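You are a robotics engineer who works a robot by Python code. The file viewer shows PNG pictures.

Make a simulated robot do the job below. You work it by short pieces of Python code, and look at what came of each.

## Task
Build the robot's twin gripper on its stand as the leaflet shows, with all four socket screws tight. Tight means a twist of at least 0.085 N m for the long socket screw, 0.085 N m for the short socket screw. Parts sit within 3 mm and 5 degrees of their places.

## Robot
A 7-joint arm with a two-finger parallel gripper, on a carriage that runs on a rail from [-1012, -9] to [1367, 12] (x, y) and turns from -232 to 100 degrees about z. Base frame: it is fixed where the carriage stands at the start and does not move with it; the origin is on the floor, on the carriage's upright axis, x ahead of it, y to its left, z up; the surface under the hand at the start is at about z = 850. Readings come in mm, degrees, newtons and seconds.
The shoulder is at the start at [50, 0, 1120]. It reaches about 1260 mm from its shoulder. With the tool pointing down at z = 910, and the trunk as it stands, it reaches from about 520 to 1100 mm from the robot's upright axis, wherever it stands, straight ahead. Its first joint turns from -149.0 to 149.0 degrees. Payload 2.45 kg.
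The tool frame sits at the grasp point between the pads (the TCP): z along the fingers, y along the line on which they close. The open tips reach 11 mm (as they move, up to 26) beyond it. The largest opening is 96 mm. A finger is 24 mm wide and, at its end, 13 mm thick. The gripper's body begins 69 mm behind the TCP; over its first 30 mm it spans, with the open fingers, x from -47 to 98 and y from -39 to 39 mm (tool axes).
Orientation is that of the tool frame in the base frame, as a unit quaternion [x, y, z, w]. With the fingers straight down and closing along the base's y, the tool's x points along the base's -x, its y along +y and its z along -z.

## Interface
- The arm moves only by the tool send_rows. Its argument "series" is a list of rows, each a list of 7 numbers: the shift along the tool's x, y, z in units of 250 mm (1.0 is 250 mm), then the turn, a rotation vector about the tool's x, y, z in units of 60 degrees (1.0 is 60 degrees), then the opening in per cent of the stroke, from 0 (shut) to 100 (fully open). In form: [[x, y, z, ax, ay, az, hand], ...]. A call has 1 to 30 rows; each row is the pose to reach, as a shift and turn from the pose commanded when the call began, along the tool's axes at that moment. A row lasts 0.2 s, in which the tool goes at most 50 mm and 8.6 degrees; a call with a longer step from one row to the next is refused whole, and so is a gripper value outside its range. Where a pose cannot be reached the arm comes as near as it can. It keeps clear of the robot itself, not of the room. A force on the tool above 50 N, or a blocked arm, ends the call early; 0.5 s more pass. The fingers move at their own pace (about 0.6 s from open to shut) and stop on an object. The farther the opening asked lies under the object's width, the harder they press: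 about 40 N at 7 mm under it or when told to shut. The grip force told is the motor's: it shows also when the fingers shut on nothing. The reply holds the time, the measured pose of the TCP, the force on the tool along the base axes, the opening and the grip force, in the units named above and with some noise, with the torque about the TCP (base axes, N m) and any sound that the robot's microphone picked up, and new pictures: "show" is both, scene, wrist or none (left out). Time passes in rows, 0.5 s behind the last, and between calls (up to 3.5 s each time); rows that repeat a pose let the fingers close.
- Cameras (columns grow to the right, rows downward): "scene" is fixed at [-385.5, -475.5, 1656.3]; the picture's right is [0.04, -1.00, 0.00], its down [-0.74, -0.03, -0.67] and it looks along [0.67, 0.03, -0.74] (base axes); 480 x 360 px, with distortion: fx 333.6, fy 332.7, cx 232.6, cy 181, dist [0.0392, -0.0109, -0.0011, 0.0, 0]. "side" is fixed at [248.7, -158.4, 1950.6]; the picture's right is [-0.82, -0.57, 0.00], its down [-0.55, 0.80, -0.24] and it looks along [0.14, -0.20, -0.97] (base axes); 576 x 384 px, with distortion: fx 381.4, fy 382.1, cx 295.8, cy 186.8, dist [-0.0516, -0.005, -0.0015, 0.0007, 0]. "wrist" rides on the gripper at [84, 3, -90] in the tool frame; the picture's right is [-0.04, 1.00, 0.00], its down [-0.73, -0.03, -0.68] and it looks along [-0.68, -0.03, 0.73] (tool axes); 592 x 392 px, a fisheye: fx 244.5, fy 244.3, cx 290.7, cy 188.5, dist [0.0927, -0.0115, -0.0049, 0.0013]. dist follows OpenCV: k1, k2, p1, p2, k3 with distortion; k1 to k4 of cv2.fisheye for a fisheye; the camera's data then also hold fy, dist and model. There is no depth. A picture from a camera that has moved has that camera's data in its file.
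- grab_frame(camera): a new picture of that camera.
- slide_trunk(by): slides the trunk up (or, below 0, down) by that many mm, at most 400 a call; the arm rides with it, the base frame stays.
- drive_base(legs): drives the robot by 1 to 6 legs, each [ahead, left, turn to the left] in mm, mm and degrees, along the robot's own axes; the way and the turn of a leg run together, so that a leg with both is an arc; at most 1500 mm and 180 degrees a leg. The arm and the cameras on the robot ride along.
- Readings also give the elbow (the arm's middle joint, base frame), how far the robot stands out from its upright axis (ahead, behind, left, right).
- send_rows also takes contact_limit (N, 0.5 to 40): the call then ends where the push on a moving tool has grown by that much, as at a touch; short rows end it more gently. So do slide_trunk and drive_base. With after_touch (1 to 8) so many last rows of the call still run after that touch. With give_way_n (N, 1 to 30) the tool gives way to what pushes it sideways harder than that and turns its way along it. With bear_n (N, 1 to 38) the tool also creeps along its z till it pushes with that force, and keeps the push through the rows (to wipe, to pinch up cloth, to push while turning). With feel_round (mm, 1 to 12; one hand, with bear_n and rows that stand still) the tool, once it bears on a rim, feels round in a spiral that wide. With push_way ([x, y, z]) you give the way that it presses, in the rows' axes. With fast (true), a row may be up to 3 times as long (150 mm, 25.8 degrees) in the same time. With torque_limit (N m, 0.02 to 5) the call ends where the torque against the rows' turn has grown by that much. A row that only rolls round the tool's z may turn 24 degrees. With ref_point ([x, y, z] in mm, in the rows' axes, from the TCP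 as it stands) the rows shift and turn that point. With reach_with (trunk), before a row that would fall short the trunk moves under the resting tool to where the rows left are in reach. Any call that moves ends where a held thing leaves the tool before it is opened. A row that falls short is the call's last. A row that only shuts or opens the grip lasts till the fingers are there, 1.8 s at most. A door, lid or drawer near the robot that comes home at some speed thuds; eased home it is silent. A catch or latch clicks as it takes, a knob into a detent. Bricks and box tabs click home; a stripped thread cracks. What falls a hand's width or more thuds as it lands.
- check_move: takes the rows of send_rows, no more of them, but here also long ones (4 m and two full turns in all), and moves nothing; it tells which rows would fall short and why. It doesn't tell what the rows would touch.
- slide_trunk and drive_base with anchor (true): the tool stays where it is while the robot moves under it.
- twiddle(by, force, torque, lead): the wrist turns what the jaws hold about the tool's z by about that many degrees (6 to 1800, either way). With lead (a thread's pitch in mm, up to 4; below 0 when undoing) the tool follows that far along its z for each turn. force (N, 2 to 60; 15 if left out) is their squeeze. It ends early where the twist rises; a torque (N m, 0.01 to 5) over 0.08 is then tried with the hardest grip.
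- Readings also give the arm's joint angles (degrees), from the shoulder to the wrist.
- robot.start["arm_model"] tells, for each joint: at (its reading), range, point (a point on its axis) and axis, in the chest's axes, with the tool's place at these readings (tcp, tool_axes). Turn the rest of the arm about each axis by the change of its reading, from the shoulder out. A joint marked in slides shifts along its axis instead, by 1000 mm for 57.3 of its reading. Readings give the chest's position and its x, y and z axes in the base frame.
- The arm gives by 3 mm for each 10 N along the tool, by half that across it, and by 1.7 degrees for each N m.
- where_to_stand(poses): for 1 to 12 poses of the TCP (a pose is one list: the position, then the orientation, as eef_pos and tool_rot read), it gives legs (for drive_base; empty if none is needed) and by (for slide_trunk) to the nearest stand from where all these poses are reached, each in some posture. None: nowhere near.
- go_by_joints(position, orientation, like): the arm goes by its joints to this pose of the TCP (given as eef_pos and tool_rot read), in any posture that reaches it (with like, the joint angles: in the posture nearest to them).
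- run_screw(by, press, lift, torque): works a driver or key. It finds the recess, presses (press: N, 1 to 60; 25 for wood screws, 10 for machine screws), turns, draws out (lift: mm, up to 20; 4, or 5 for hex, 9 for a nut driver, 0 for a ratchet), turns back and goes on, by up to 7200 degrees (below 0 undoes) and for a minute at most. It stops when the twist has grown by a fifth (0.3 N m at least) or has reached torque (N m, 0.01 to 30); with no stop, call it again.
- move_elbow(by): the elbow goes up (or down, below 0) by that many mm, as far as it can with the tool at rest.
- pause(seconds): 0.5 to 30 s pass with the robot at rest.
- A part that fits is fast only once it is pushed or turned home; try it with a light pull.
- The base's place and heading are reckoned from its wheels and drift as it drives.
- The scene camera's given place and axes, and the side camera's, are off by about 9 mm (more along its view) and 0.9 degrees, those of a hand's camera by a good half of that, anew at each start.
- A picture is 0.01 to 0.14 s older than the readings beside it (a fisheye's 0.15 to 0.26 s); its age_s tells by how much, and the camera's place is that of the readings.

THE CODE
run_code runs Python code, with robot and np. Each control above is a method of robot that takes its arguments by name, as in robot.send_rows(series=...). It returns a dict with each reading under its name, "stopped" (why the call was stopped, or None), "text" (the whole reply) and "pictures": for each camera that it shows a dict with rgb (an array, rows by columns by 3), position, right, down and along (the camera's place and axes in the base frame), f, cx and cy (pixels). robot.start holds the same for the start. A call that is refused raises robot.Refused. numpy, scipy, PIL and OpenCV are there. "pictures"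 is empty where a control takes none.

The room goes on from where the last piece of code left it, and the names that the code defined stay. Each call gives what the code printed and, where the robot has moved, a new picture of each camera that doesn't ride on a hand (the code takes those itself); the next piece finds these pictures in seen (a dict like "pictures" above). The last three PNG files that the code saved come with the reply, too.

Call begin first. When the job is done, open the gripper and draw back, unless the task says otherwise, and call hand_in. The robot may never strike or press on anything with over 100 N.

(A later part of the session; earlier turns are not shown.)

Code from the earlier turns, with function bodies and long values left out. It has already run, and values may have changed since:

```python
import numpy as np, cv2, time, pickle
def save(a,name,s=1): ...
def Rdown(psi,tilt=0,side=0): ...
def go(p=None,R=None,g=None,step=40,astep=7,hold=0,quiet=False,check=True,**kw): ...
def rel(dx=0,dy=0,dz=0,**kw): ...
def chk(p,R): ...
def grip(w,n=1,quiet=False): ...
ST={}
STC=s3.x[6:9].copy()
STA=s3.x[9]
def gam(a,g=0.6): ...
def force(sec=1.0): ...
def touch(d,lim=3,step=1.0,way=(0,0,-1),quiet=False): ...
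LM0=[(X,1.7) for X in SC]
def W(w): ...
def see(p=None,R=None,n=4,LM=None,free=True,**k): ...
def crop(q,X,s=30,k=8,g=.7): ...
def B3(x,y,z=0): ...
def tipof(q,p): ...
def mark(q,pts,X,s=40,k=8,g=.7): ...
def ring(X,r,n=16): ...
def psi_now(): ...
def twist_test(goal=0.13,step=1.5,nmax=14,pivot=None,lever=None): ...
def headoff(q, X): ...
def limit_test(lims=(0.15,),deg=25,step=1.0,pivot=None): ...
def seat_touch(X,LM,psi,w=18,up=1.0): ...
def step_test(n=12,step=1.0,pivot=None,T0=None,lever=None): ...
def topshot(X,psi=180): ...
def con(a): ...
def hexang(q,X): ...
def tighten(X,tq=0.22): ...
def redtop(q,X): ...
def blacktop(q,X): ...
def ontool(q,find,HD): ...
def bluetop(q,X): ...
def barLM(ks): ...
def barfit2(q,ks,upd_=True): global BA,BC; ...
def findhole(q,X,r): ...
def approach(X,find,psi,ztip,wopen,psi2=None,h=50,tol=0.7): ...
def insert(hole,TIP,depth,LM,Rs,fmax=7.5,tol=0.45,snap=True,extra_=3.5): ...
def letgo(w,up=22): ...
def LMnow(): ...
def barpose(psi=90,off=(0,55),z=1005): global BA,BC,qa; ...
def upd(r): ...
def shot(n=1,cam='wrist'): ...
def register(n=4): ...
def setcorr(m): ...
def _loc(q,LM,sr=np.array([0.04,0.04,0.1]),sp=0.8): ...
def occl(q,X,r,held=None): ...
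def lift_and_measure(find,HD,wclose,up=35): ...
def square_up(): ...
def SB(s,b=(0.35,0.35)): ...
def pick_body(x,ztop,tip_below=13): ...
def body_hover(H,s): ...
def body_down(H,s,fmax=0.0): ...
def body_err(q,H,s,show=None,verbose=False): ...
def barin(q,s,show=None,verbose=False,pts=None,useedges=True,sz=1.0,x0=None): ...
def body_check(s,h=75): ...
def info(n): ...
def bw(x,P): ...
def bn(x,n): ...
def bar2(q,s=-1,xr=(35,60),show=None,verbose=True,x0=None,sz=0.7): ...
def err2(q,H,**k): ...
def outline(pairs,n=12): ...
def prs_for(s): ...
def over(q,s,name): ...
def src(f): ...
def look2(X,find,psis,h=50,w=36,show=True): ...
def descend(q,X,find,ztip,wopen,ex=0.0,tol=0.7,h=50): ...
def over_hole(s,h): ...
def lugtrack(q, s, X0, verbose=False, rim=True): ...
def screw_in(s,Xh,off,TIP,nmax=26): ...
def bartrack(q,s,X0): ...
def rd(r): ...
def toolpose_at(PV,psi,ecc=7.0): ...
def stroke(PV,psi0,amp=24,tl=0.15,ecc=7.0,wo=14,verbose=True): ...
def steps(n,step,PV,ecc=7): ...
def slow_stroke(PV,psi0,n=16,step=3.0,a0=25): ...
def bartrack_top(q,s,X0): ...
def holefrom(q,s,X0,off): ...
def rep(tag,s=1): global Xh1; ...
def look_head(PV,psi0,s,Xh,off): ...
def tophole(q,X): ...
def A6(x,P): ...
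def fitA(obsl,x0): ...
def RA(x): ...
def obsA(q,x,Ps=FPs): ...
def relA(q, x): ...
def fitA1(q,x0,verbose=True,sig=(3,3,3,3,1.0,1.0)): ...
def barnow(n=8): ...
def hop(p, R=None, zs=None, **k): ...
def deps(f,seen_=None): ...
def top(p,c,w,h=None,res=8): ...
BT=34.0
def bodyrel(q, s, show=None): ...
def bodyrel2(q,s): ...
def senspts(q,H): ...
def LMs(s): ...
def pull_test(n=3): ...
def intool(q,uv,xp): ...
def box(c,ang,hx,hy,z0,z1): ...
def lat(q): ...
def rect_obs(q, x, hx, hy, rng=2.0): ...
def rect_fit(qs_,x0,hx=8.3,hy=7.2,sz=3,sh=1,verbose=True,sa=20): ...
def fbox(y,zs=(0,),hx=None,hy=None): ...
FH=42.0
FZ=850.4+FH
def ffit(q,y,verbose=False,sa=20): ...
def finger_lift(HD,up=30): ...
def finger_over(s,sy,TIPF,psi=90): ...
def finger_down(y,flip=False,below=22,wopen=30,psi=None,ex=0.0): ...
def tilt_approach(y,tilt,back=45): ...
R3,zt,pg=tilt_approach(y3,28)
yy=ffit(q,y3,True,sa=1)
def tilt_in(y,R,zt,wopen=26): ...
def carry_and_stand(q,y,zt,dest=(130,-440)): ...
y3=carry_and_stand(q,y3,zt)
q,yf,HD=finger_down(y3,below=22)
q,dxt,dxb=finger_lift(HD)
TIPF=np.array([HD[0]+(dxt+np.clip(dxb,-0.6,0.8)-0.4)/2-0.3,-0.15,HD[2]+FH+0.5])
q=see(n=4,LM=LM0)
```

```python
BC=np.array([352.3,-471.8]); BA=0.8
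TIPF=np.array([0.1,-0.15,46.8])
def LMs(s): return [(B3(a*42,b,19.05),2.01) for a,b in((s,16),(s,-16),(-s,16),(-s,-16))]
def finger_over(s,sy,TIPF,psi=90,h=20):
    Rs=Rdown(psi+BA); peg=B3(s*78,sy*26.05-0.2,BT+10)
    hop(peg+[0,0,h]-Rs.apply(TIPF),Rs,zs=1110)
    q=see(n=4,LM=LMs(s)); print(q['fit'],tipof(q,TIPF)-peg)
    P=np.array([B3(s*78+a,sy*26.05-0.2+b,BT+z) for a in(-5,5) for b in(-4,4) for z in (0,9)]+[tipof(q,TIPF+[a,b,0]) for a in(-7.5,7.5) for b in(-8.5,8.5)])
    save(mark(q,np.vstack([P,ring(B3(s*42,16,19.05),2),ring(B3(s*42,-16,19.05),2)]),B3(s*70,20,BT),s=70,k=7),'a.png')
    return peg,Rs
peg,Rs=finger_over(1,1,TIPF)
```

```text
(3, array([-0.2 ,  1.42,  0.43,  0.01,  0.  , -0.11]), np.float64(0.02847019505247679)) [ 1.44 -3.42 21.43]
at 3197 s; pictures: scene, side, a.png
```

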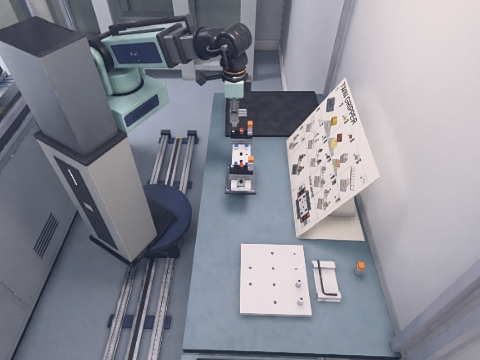

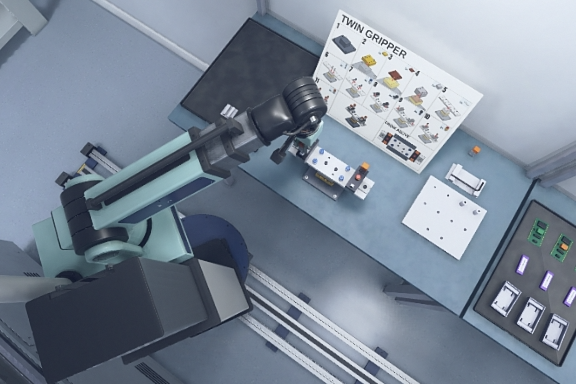

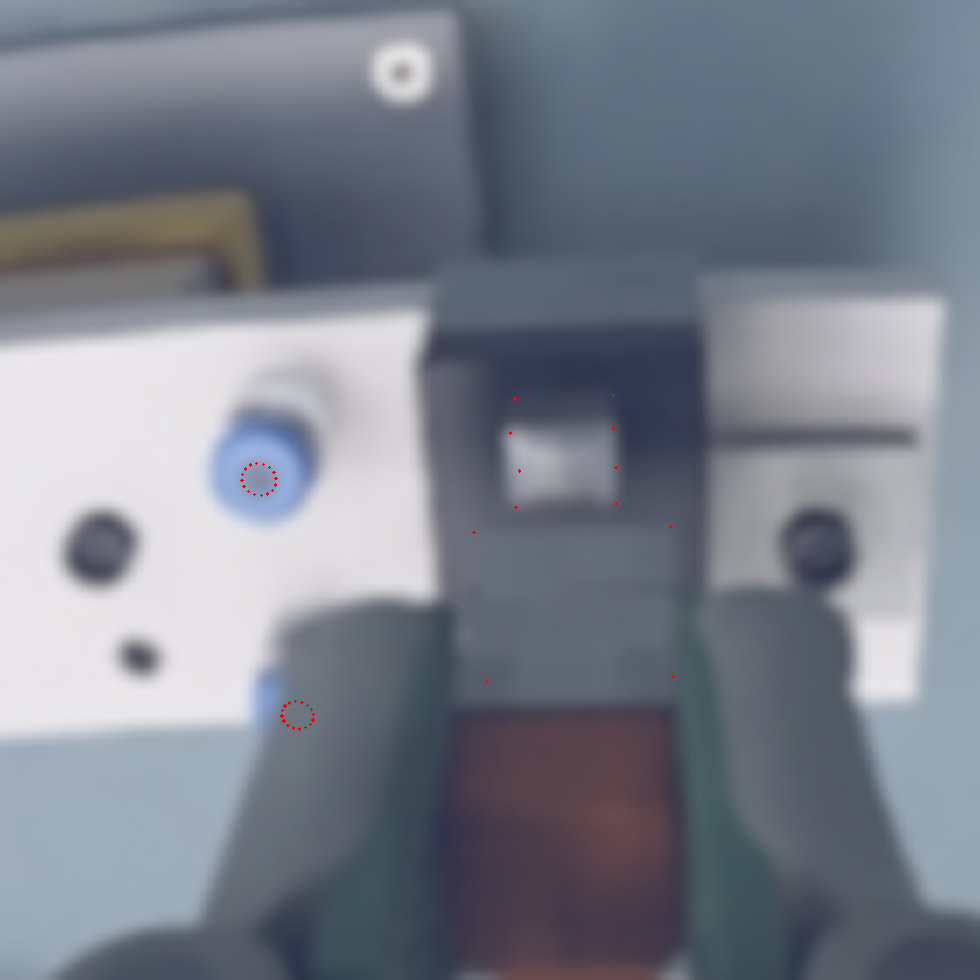

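```python
res=insert(peg+[-0.2,0.3,0],TIPF,10.0,LMs(1),Rs,fmax=5.0,tol=0.45,extra_=2.5); print(res)
q=shot(3); save(crop(q,peg,70,6),'a.png')
```

```text
start [-0.25  0.35  2.5 ] n 3
cmd 1.6 at [-0.25  0.41  2.59] F [-0.06 -0.47  0.1 ] n 3
cmd 0.7 at [-0.23  0.31  1.64] F [-0.36 -0.27  0.05] n 3
cmd -0.2 at [-0.18  0.44  0.61] F [-0.14 -0.2   0.1 ] n 3
cmd -1.1 at [-0.2   0.27 -0.79] F [-0.35 -0.52 -0.03] n 3
cmd -2.0 at [-0.67 -0.58 -1.38] F [1.22 0.57 0.53] n 3
cmd -2.9 at [-0.37 -0.4  -2.55] F [ 0.61 -0.29  2.01] n 3
  shift [0.37 0.4 ]
cmd -2.3 at [-0.54  0.37 -1.64] F [-0.2  -0.74  0.22] n 3
cmd -3.2 at [-0.27  0.16 -2.74] F [ 0.56 -1.76  0.4 ] n 3
cmd -4.1 at [ 0.19  0.04 -4.12] F [-0.47 -0.48  0.38] n 3
cmd -5.0 at [ 0.24  0.08 -4.94] F [-0.85 -0.47  0.31] n 3
cmd -5.9 at [ 0.26  0.06 -4.9 ] F [-0.62 -0.58  0.24] n 3
cmd -6.8 at [ 0.18  0.08 -6.14] F [ 0.09 -0.08  0.29] n 3
cmd -7.7 at [ 0.33  0.17 -7.9 ] F [-0.39 -0.46  0.15] n 3
cmd -8.6 at [ 0.37  0.34 -7.83] F [-2.13 -1.93 -0.12] n 3
cmd -9.5 at [ 0.36  0.34 -8.92] F [-0.23 -0.47  0.31] n 3
  >> heard: snap
cmd -10.4 at [  0.09  -0.04 -10.07] F [-2.8  -1.15 -0.1 ] n 3
heard
at 3233 s; pictures: scene, side, a.png
```

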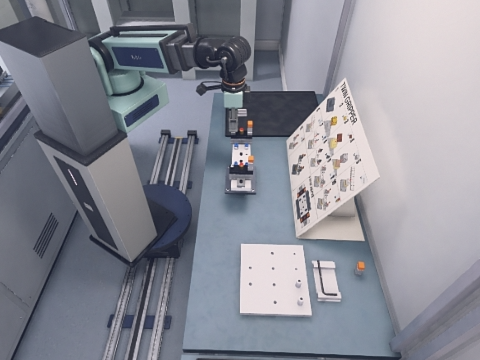

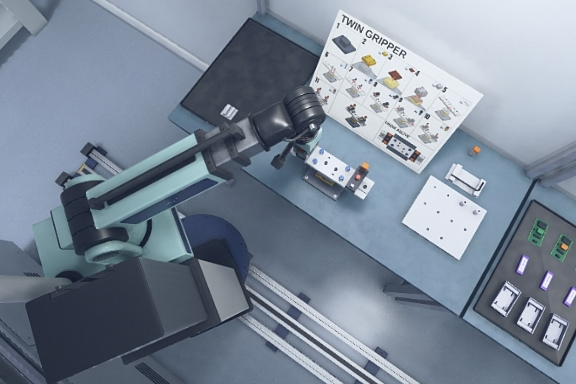

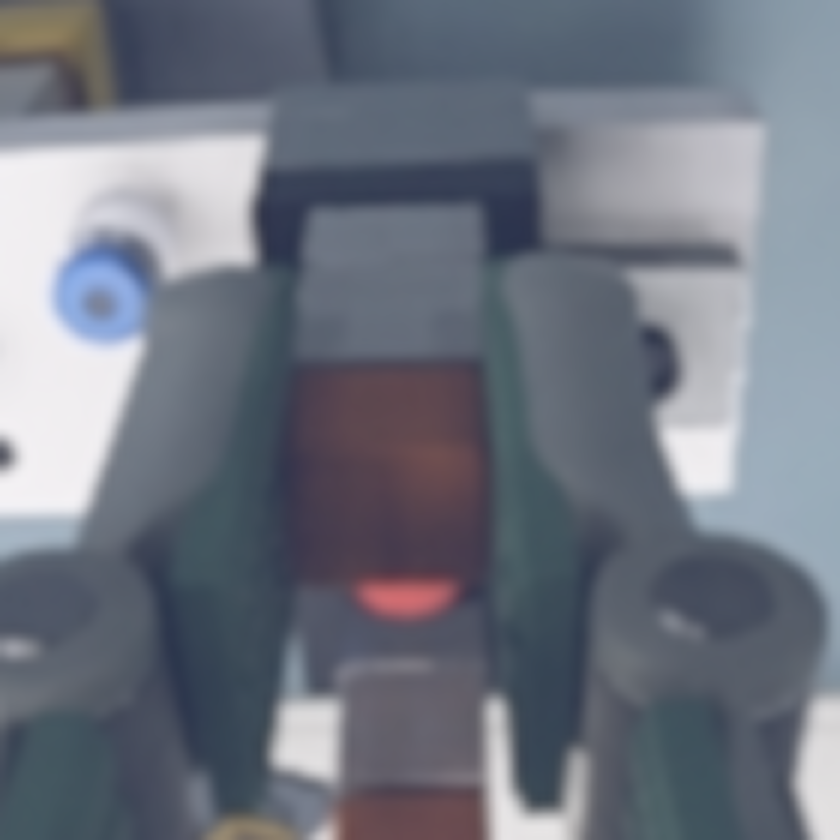

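```python
letgo(30,up=50)
go(g=W(40),quiet=True)
hop([45,-600,1110],Rdown(86))
go([40,-700,1010],quiet=True)
q=see([39,-735,965],Rdown(86),n=4)
y4=rect_fit([q],np.array([36.3,-786,FZ,-4]),hx=8.1,hy=7.1,sz=0.01,sh=0.15)
save(gam(q['rgb']),'a.png',2)
save(mark(q,fbox(y4,(0,-12,-FH)),y4[:3]-[0,0,15],s=60,k=7),'b.png')
R4,zt,pg=tilt_approach(y4,24)
```

```text
rect [  35.32 -786.74  892.4    -5.37    8.35    7.1 ] n 21 rms 0.08
every row is in reach every row is in reach
at 3244 s; pictures: scene, side, a.png, b.png
```

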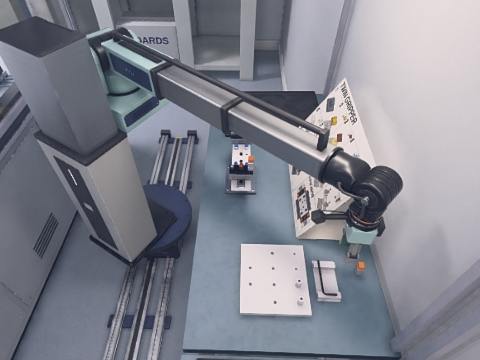

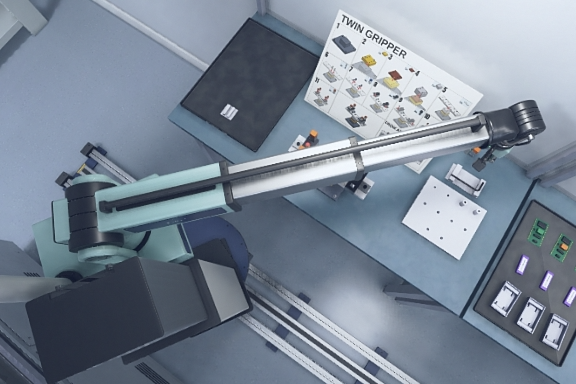

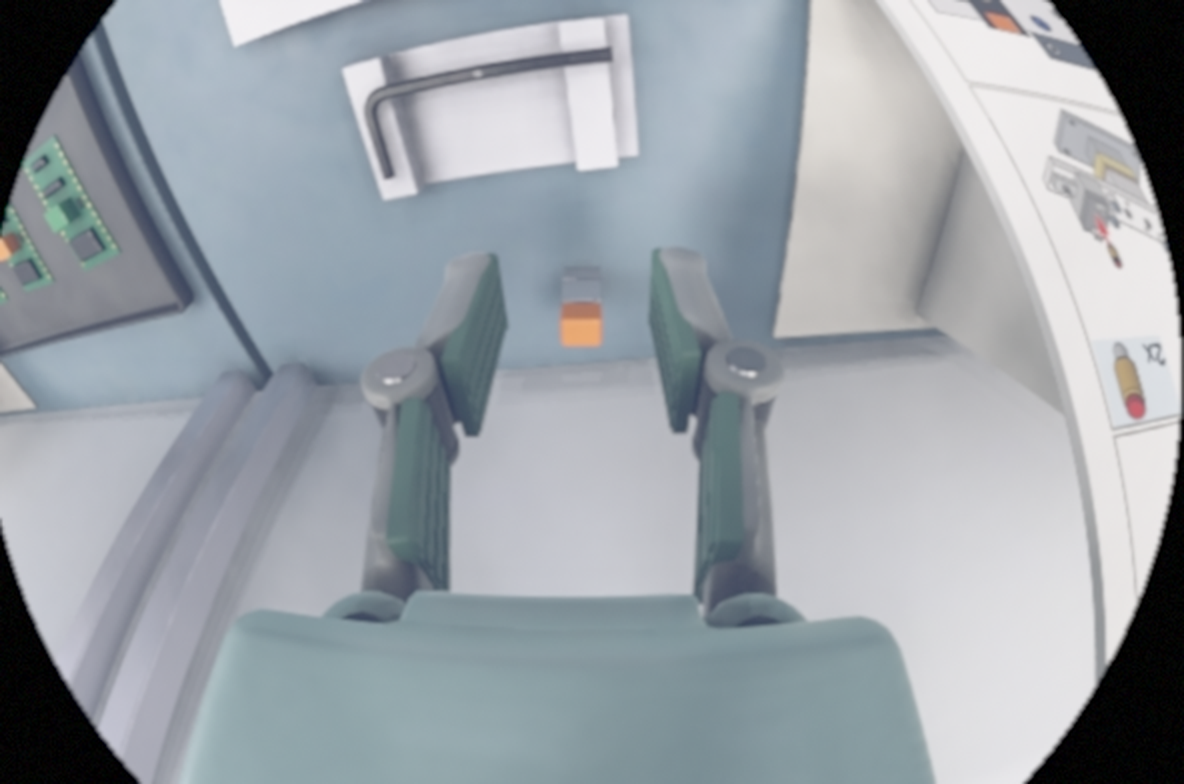

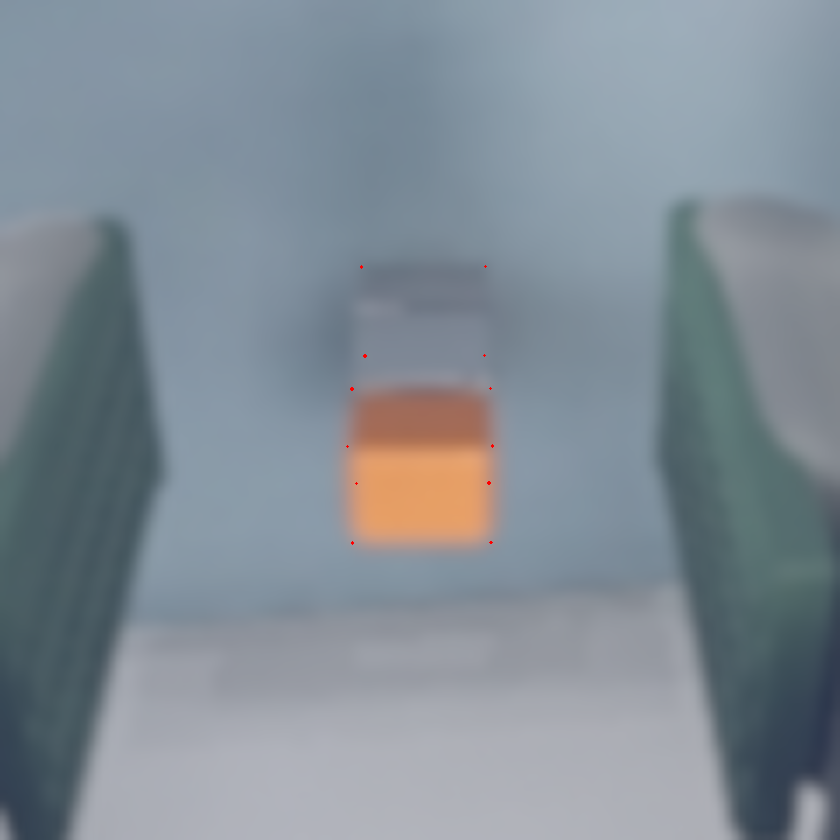

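```python
go(pg-zt*85,R4,g=W(34),quiet=True,step=15,astep=4)
q=see(pg-zt*50,R4,n=3,step=15)
q,y4=tilt_in(np.r_[y4[:2],FZ,y4[3],8.1,7.1],R4,zt,wopen=28)
```

```text
t [-0.53  1.26 62.93]
  t [-0.51 -1.04 63.  ]
  t [-0.14  0.86 64.1 ]
  t [ 0.35 -0.07 64.22]
  t [ 0.96 -0.   38.35]
  t [ 0.45 -0.09 13.56]
hit False [ 0.02 -0.27  0.1 ]
at 3263 s; pictures: scene, side, a.png
```

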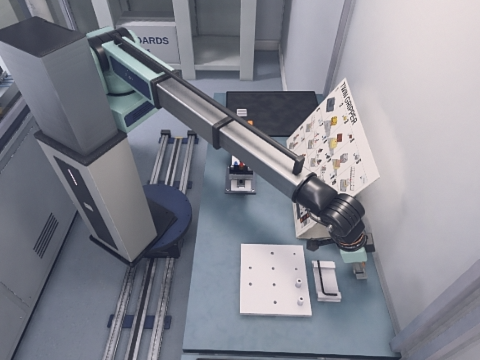

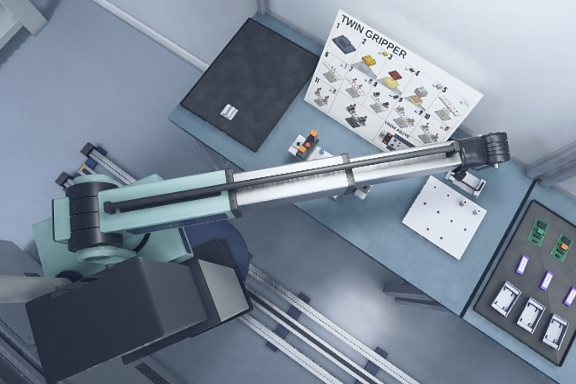

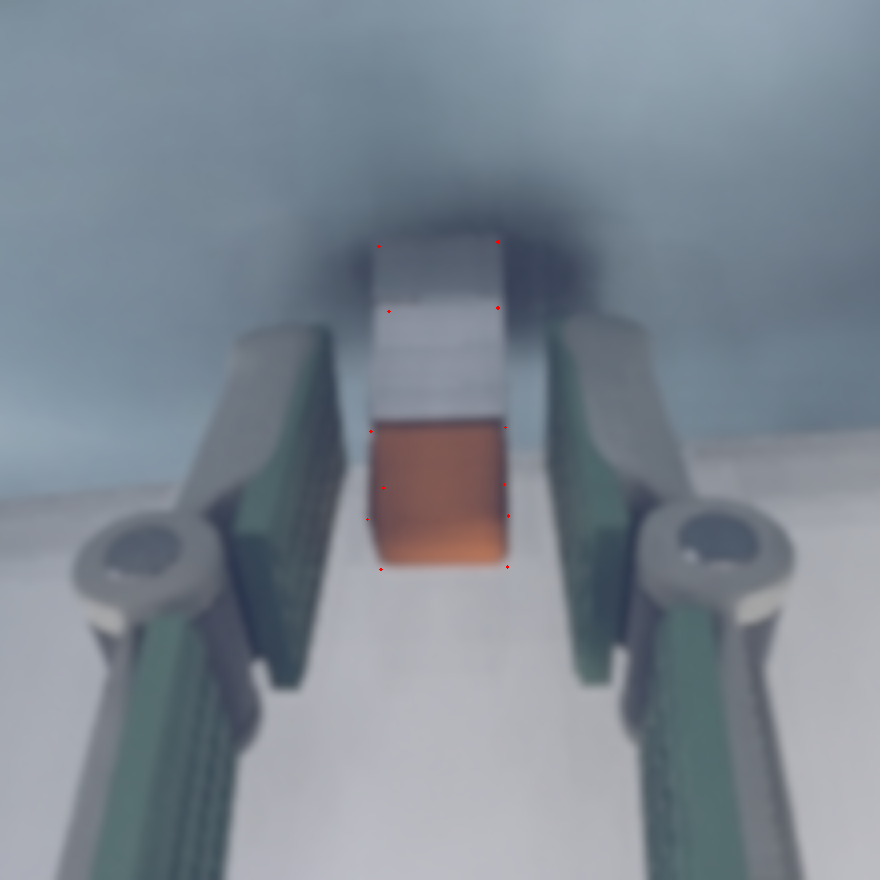

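```python
y4=carry_and_stand(q,y4,zt)
q,yf,HD=finger_down(y4,below=22)
```

```text
t3265 pos [35.7, -780.8, 892.0] psi 84.4 z [-0.041, -0.406] F [-0.1, -0.1, 0.3] T [-0.03, -0.03, 0.03] w 17.2 39.3 | ['mean force: [0.1, -0.13, 0.03]']
held 17.2 [-0.33  0.09  0.  ]
above table 11.805959836470038
touch 3 [0.09 0.2  2.06] [ 129.55 -439.52  850.99]
rect [ 129.72 -439.27  892.4    -5.51    8.32    7.1 ] n 21 rms 0.08
rect [ 128.35 -439.4   892.4    -4.97    8.21    7.1 ] n 21 rms 0.05
rect [ 128.95 -438.69  892.4    -4.66    8.15    7.1 ] n 21 rms 0.08
rect [ 128.82 -439.32  892.4    -5.02    7.96    7.1 ] n 21 rms 0.09
rect [ 128.67 -440.16  892.4    -5.24    8.06    7.1 ] n 21 rms 0.07
rect [ 129.15 -439.67  892.4    -5.03    7.97    7.1 ] n 21 rms 0.11
rect [ 128.78 -440.1   892.4    -5.42    7.98    7.1 ] n 21 rms 0.09
hit False top in tool [ 0.24 -0.18  5.3 ] yaw err -0.4526036104039264 [ 0.   -0.26  0.49]
at 3301 s; pictures: scene, side, b.png, a.png
```

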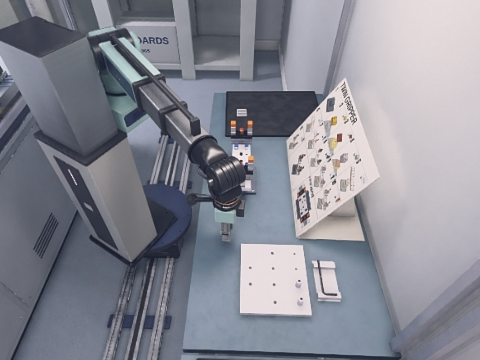

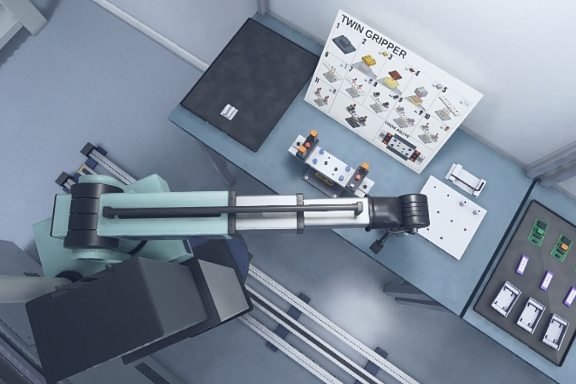

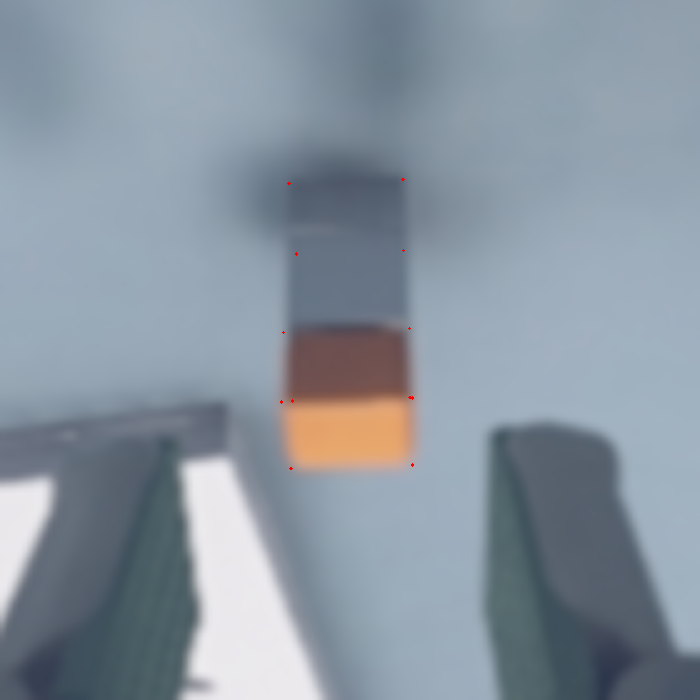

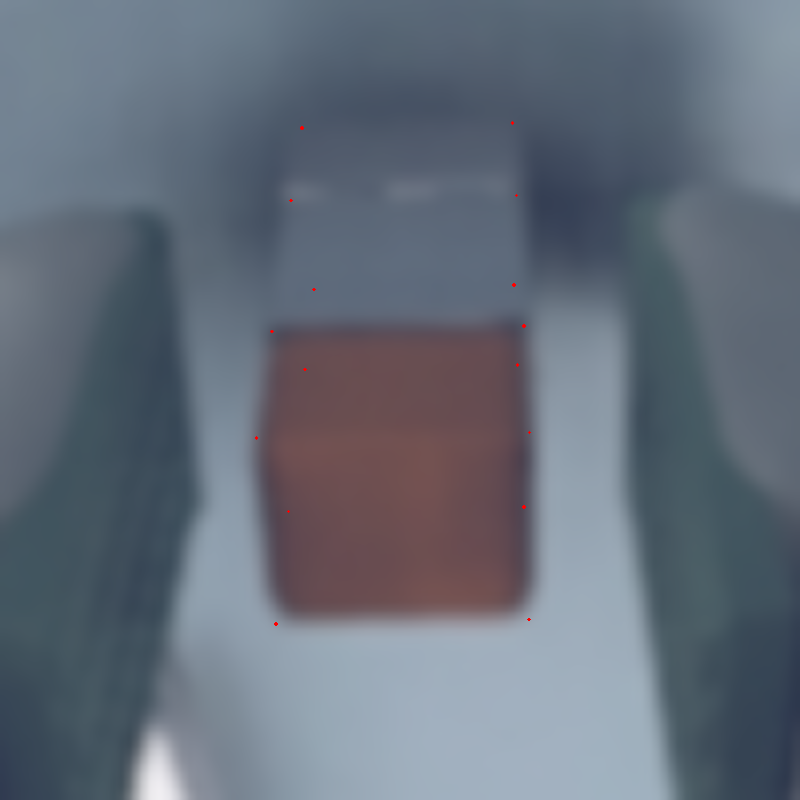

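```python
q,dxt,dxb=finger_lift(HD)
TIPF=np.array([HD[0]+(dxt+np.clip(dxb,-0.6,0.8)-0.4)/2-0.4,-0.15,HD[2]+FH+0.5]); print(TIPF)
hop([340,-420,1110],Rdown(90))
q=see(n=4,LM=LM0); print(q['fit'])
xs=fitA1(q,np.array([352,-472,953.4,0.5,0,0]),sig=(3,3,1,3,0.3,0.3))
BC=xs[:2].copy(); BA=xs[3]
peg,Rs=finger_over(-1,1,TIPF)
```

```text
w 16.8 40.0 far edge dx -0.20 sd 0.14 bottom dx 0.35 sd 0.09 F [ 0.    0.01 -0.22]
[-0.29 -0.15 47.8 ]
(2, array([-1.13,  1.02, -0.53,  0.01,  0.01, -0.03]), np.float64(0.022634039804677118))
A [ 352.18 -471.4   953.54    1.11    0.04   -0.  ] n 3 4 rms 0.50
(3, array([-0.37,  0.96, -0.94,  0.  ,  0.  , -0.  ]), np.float64(0.020398172386286297)) [ 0.28 -1.8  20.41]
at 3315 s; pictures: scene, side, a.png
```

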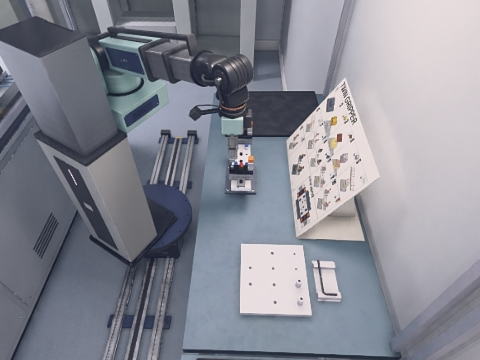

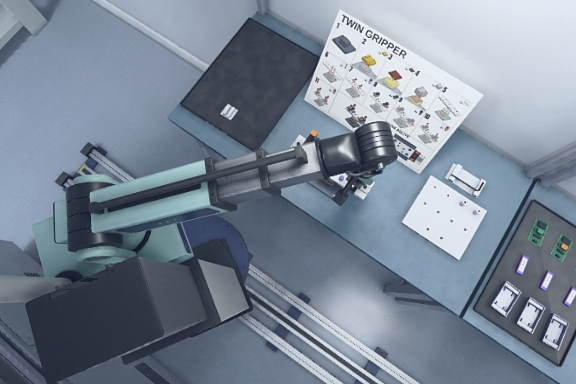

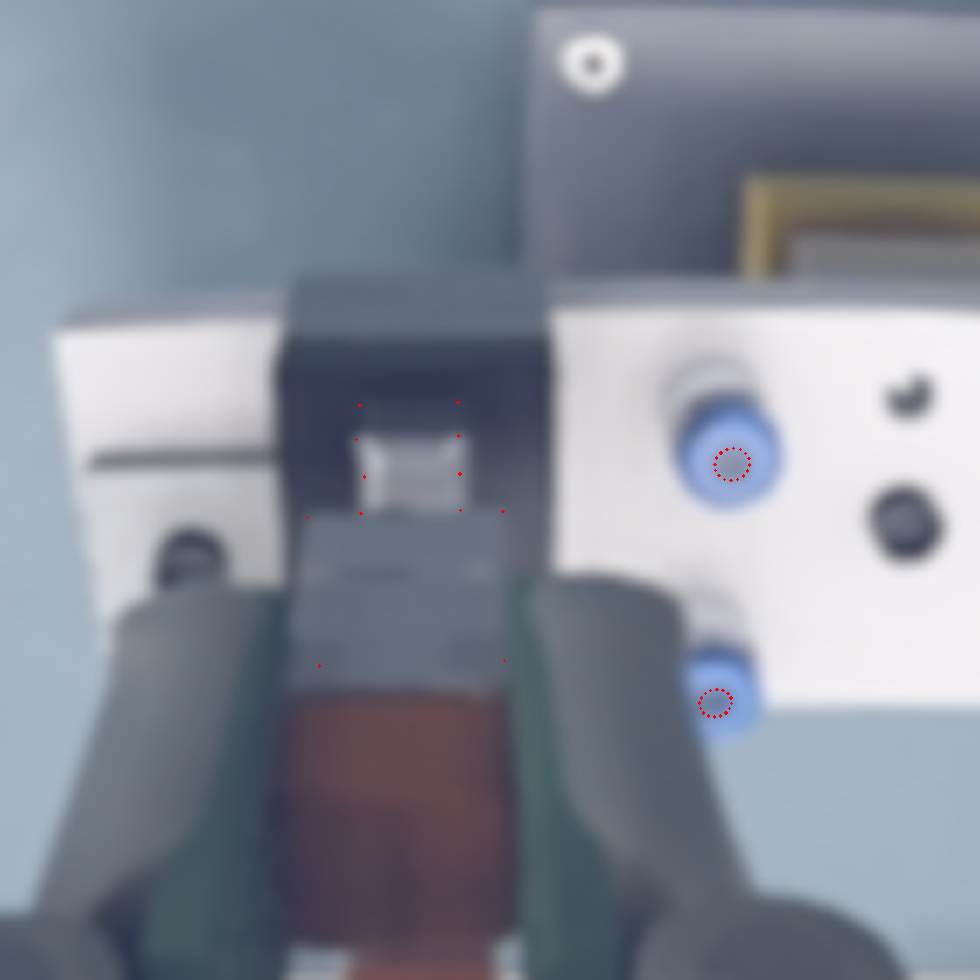

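```python
res=insert(peg+[0.35,-0.1,0],TIPF,10.0,LMs(-1),Rs,fmax=5.0,tol=0.45,extra_=2.5); print(res)
q=shot(3); save(crop(q,peg,70,6),'a.png')
```

```text
start [ 0.36 -0.64  4.08] n 3
cmd 3.2 at [ 0.34 -0.7   2.9 ] F [ 0.08 -0.18 -0.15] n 3
cmd 2.3 at [ 0.46 -0.66  1.64] F [-0.04 -0.49  0.04] n 3
cmd 1.4 at [1.13 0.13 0.82] F [-0.01  0.21  0.22] n 3
cmd 0.5 at [0.14 0.01 0.62] F [ 0.19 -0.5   0.16] n 3
cmd -0.4 at [ 0.13  0.13 -1.17] F [ 0.19 -0.32  0.03] n 3
cmd -1.3 at [ 0.21 -0.79 -2.17] F [0.06 0.19 0.14] n 3
cmd -2.2 at [ 0.53 -0.52 -2.4 ] F [-0.57 -0.94  2.7 ] n 3
  shift [-0.41 -0.68]
cmd -1.6 at [ 0.52 -1.28 -1.83] F [ 0.04 -0.07  0.36] n 3
cmd -2.5 at [ 0.37 -0.71 -2.77] F [-0.1   0.21  0.06] n 3
cmd -3.4 at [ 0.31 -0.7  -2.7 ] F [ 0.02 -0.23 -0.03] n 3
cmd -4.3 at [ 0.26 -0.53 -4.67] F [-0.03 -1.63  0.78] n 3
cmd -5.2 at [ 0.28 -0.93 -5.67] F [0.41 1.06 0.56] n 3
cmd -6.1 at [ 0.18 -0.83 -6.57] F [0.22 0.04 0.2 ] n 3
cmd -7.0 at [ 0.28 -0.97 -7.88] F [0.2  0.02 0.25] n 3
cmd -7.9 at [ 0.35 -0.96 -8.79] F [ 0.21 -0.21  0.05] n 3
cmd -8.8 at [-0.11 -0.94 -9.88] F [ 1.56 -0.48  0.62] n 3
cmd -9.7 at [  0.37  -1.23 -10.97] F [-0.64  1.2   0.36] n 3
cmd -10.6 at [  0.27  -1.13 -10.91] F [-0.38 -0.1   3.  ] n 3
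cmd -11.5 at [  0.39  -1.26 -11.07] F [-0.35 -0.56  2.67] n 3
  >> heard: snap
cmd -12.4 at [  0.03  -1.09 -11.33] F [-0.21 -0.2   8.25] n 3
heard
at 3362 s; pictures: scene, side, a.png
```

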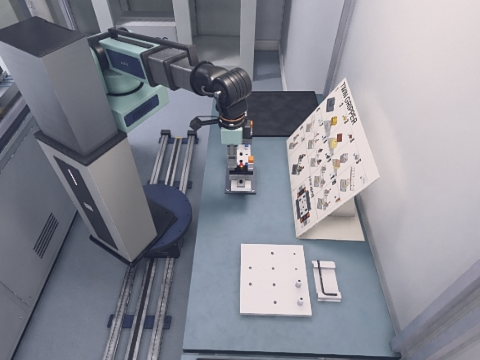

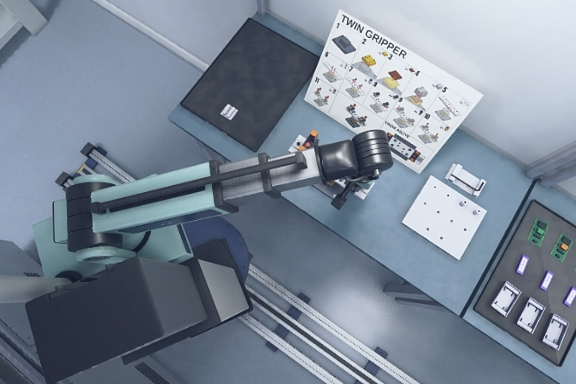

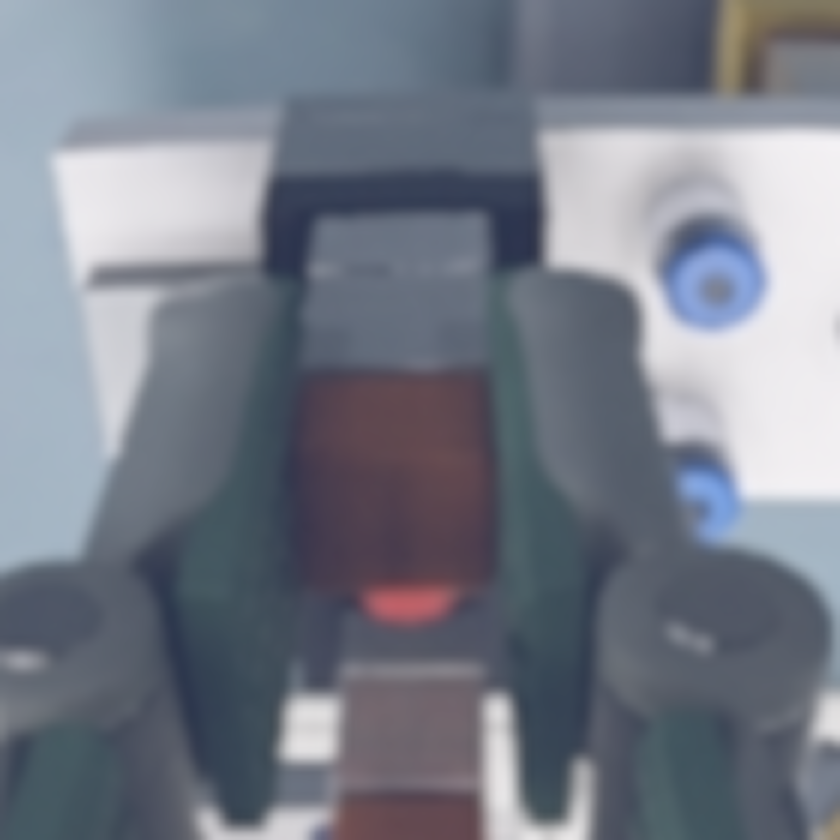

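```python
letgo(30,up=50)
print(ST['heard'])
go(g=W(90),quiet=True)
def survey(name='a.png'):
    out=[]
    for p_ in ([352,-430,1085],[352,-395,1070]):
        hop(p_,Rdown(90))
        q=see(n=5,LM=LM0); xs=fitA1(q,np.array([352,-472,953.4,0.5,0,0]),sig=(3,3,3,3,3,3)); out.append(xs)
        print(q['fit'][0],'offset from stand',xs[:2]-STC[:2],'yaw',xs[3]-STA)
    save(gam(q['rgb']),name,2)
    return q,np.mean(out,0)
q,xs=survey()
```

```text
['heard: snap', 'heard: snap', 'heard: snap', 'heard: snap', 'heard: snap', 'heard: snap', 'heard: snap', 'heard: snap', 'heard: snap']
A [ 352.33 -471.84  953.53    1.29   -0.33   -0.5 ] n 4 8 rms 0.36
2 offset from stand [ 0.56 -0.15] yaw 0.767873928372857
A [ 352.26 -471.62  953.52    0.92   -0.33    0.17] n 4 6 rms 0.77
2 offset from stand [0.48 0.07] yaw 0.3897508957214605
at 3377 s; pictures: scene, side, a.png
```

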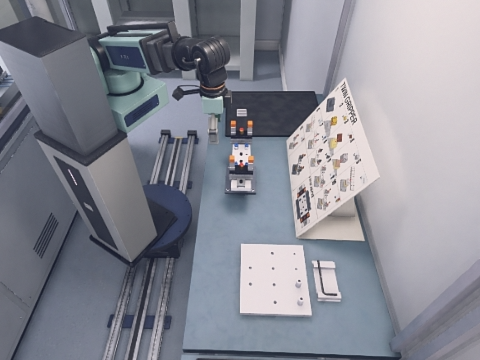

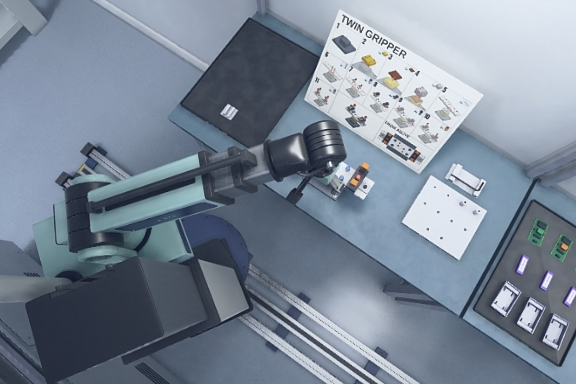

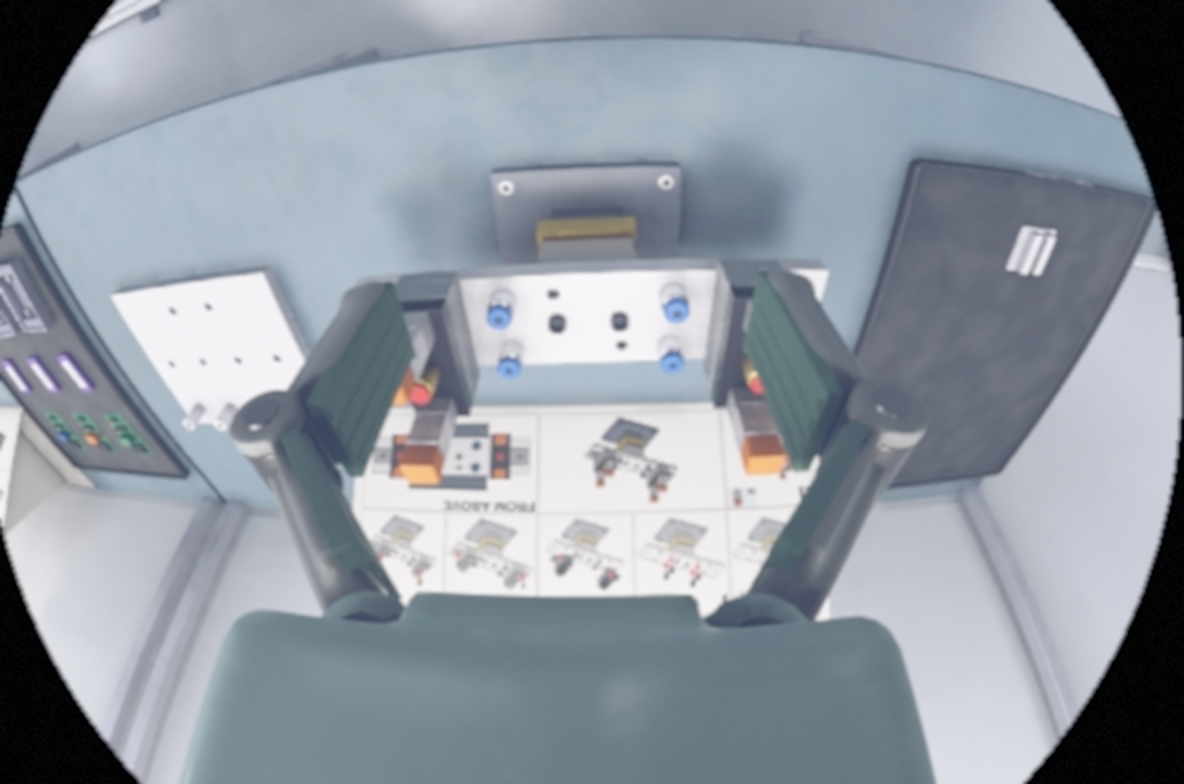

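```python
Rv=Rdown(115,tilt=25); pv=np.array([285,-345,1000])
print(chk(pv,Rv))
hop([270,-340,1100],Rdown(115))
go(pv,Rv,astep=4,step=20,quiet=True)
qv=see(n=6); save(gam(qv['rgb'],0.8),'a.png',2)
BC=xs[:2].copy(); BA=xs[3]
P=[]
for s in(1,-1):
    for sy in(1,-1):
        P+= [B3(s*78+a,sy*26+b,BT+z) for a in(-8,8) for b in(-7,7) for z in(0,FH)]
    P+=list(ring(B3(s*78,0,BT+18),5.5,8))+list(ring(B3(s*107,0,14),4.7,8))
save(mark(qv,np.array(P),B3(-10,0,20),s=150,k=4),'b.png')
```

```text
every row is in reach
at 3383 s; pictures: scene, side, a.png, b.png
```

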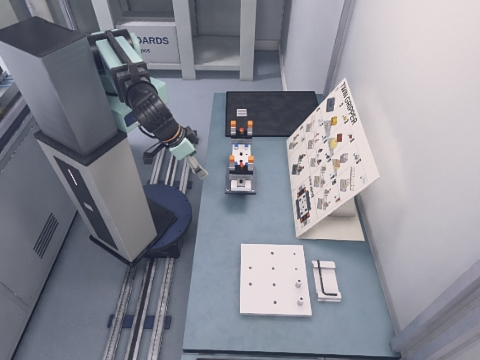

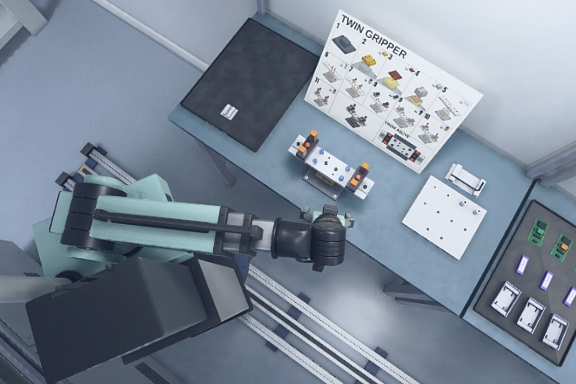

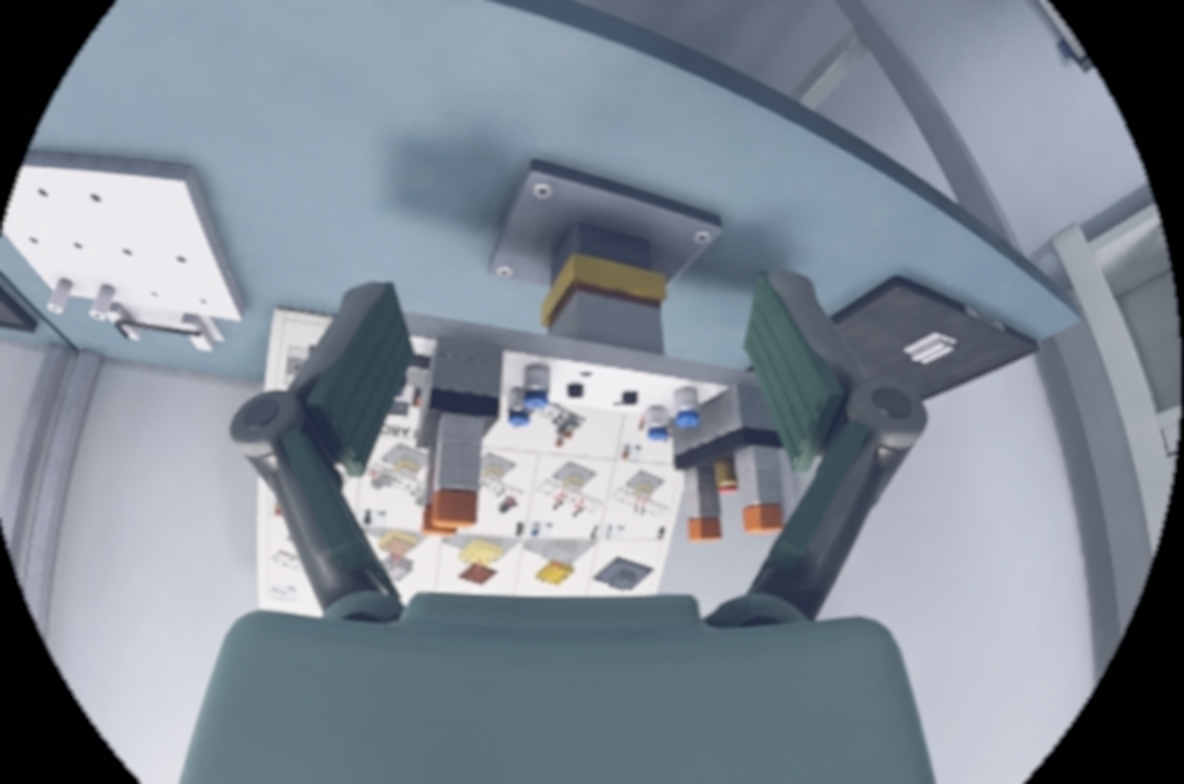

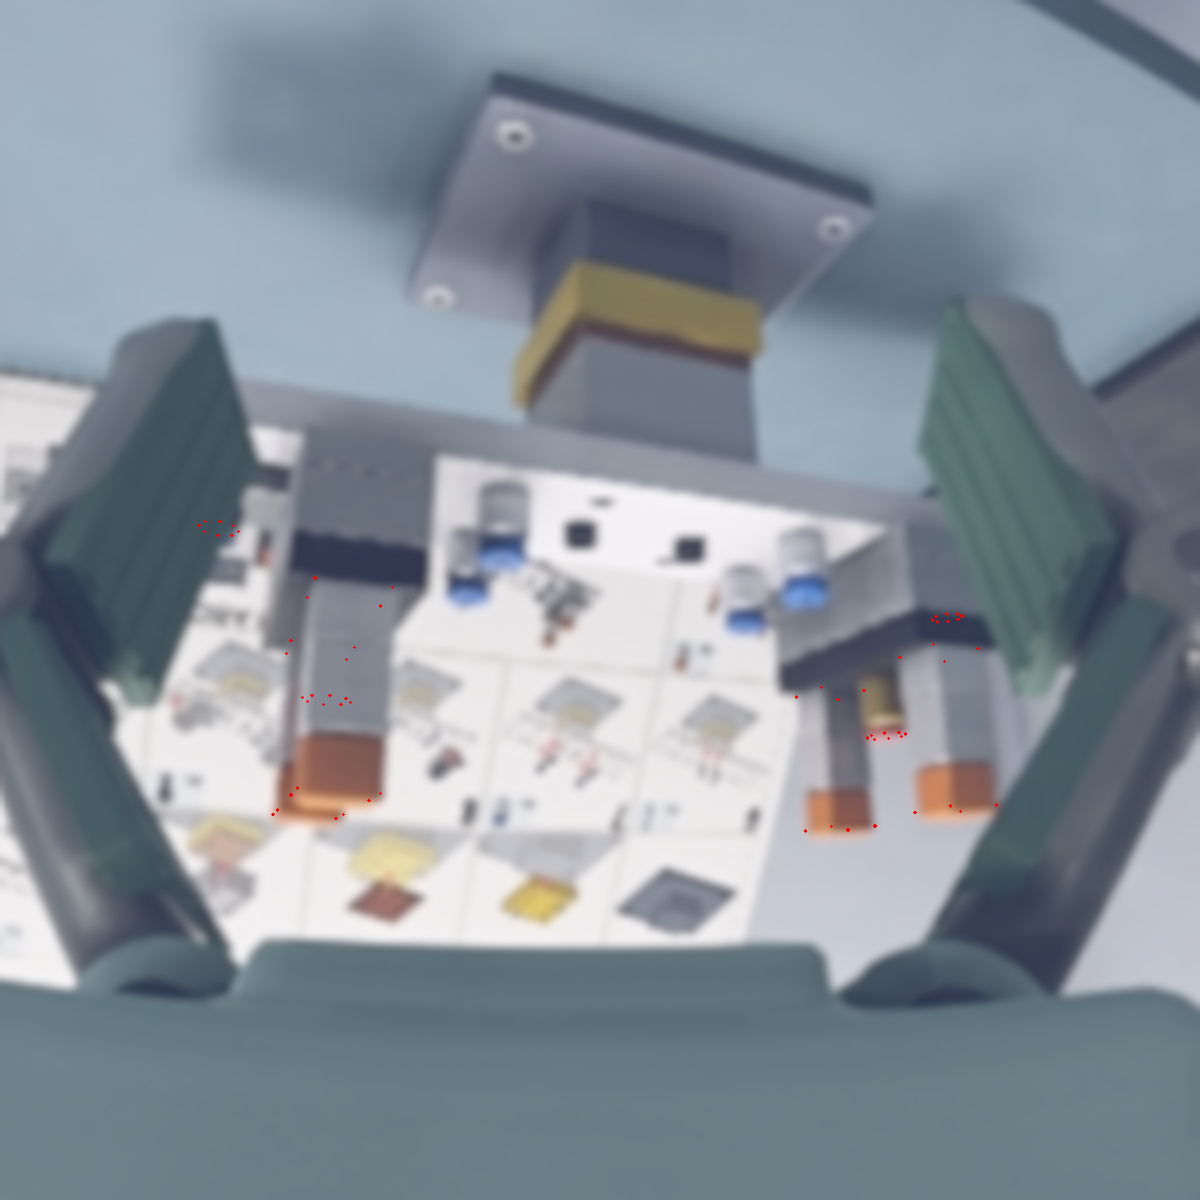

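```python
go([270,-320,1100],Rdown(100),astep=4,step=20,quiet=True)
go([170,-230,1130],Rdown(90),g=100)
def fr(k):
    g=robot.grab_frame(camera=k); return g['pictures'][k]['rgb'] if 'pictures' in g else g['rgb']
p0=robot.start['pictures']
save(np.hstack([p0['scene']['rgb'][60:360,170:420],fr('scene')[60:360,170:420]]),'a.png',3)
save(np.hstack([p0['side']['rgb'][0:330,160:576],fr('side')[0:330,160:576]]),'b.png',2)
```

```text
t3387 pos [173.2, -228.6, 1129.2] psi 89.9 z [-0.004, -0.004] F [0.3, 0.3, 0.2] T [-0.01, 0.02, -0.02] w 96.2 0.0 | []
at 3387 s; pictures: scene, side, a.png, b.png
```

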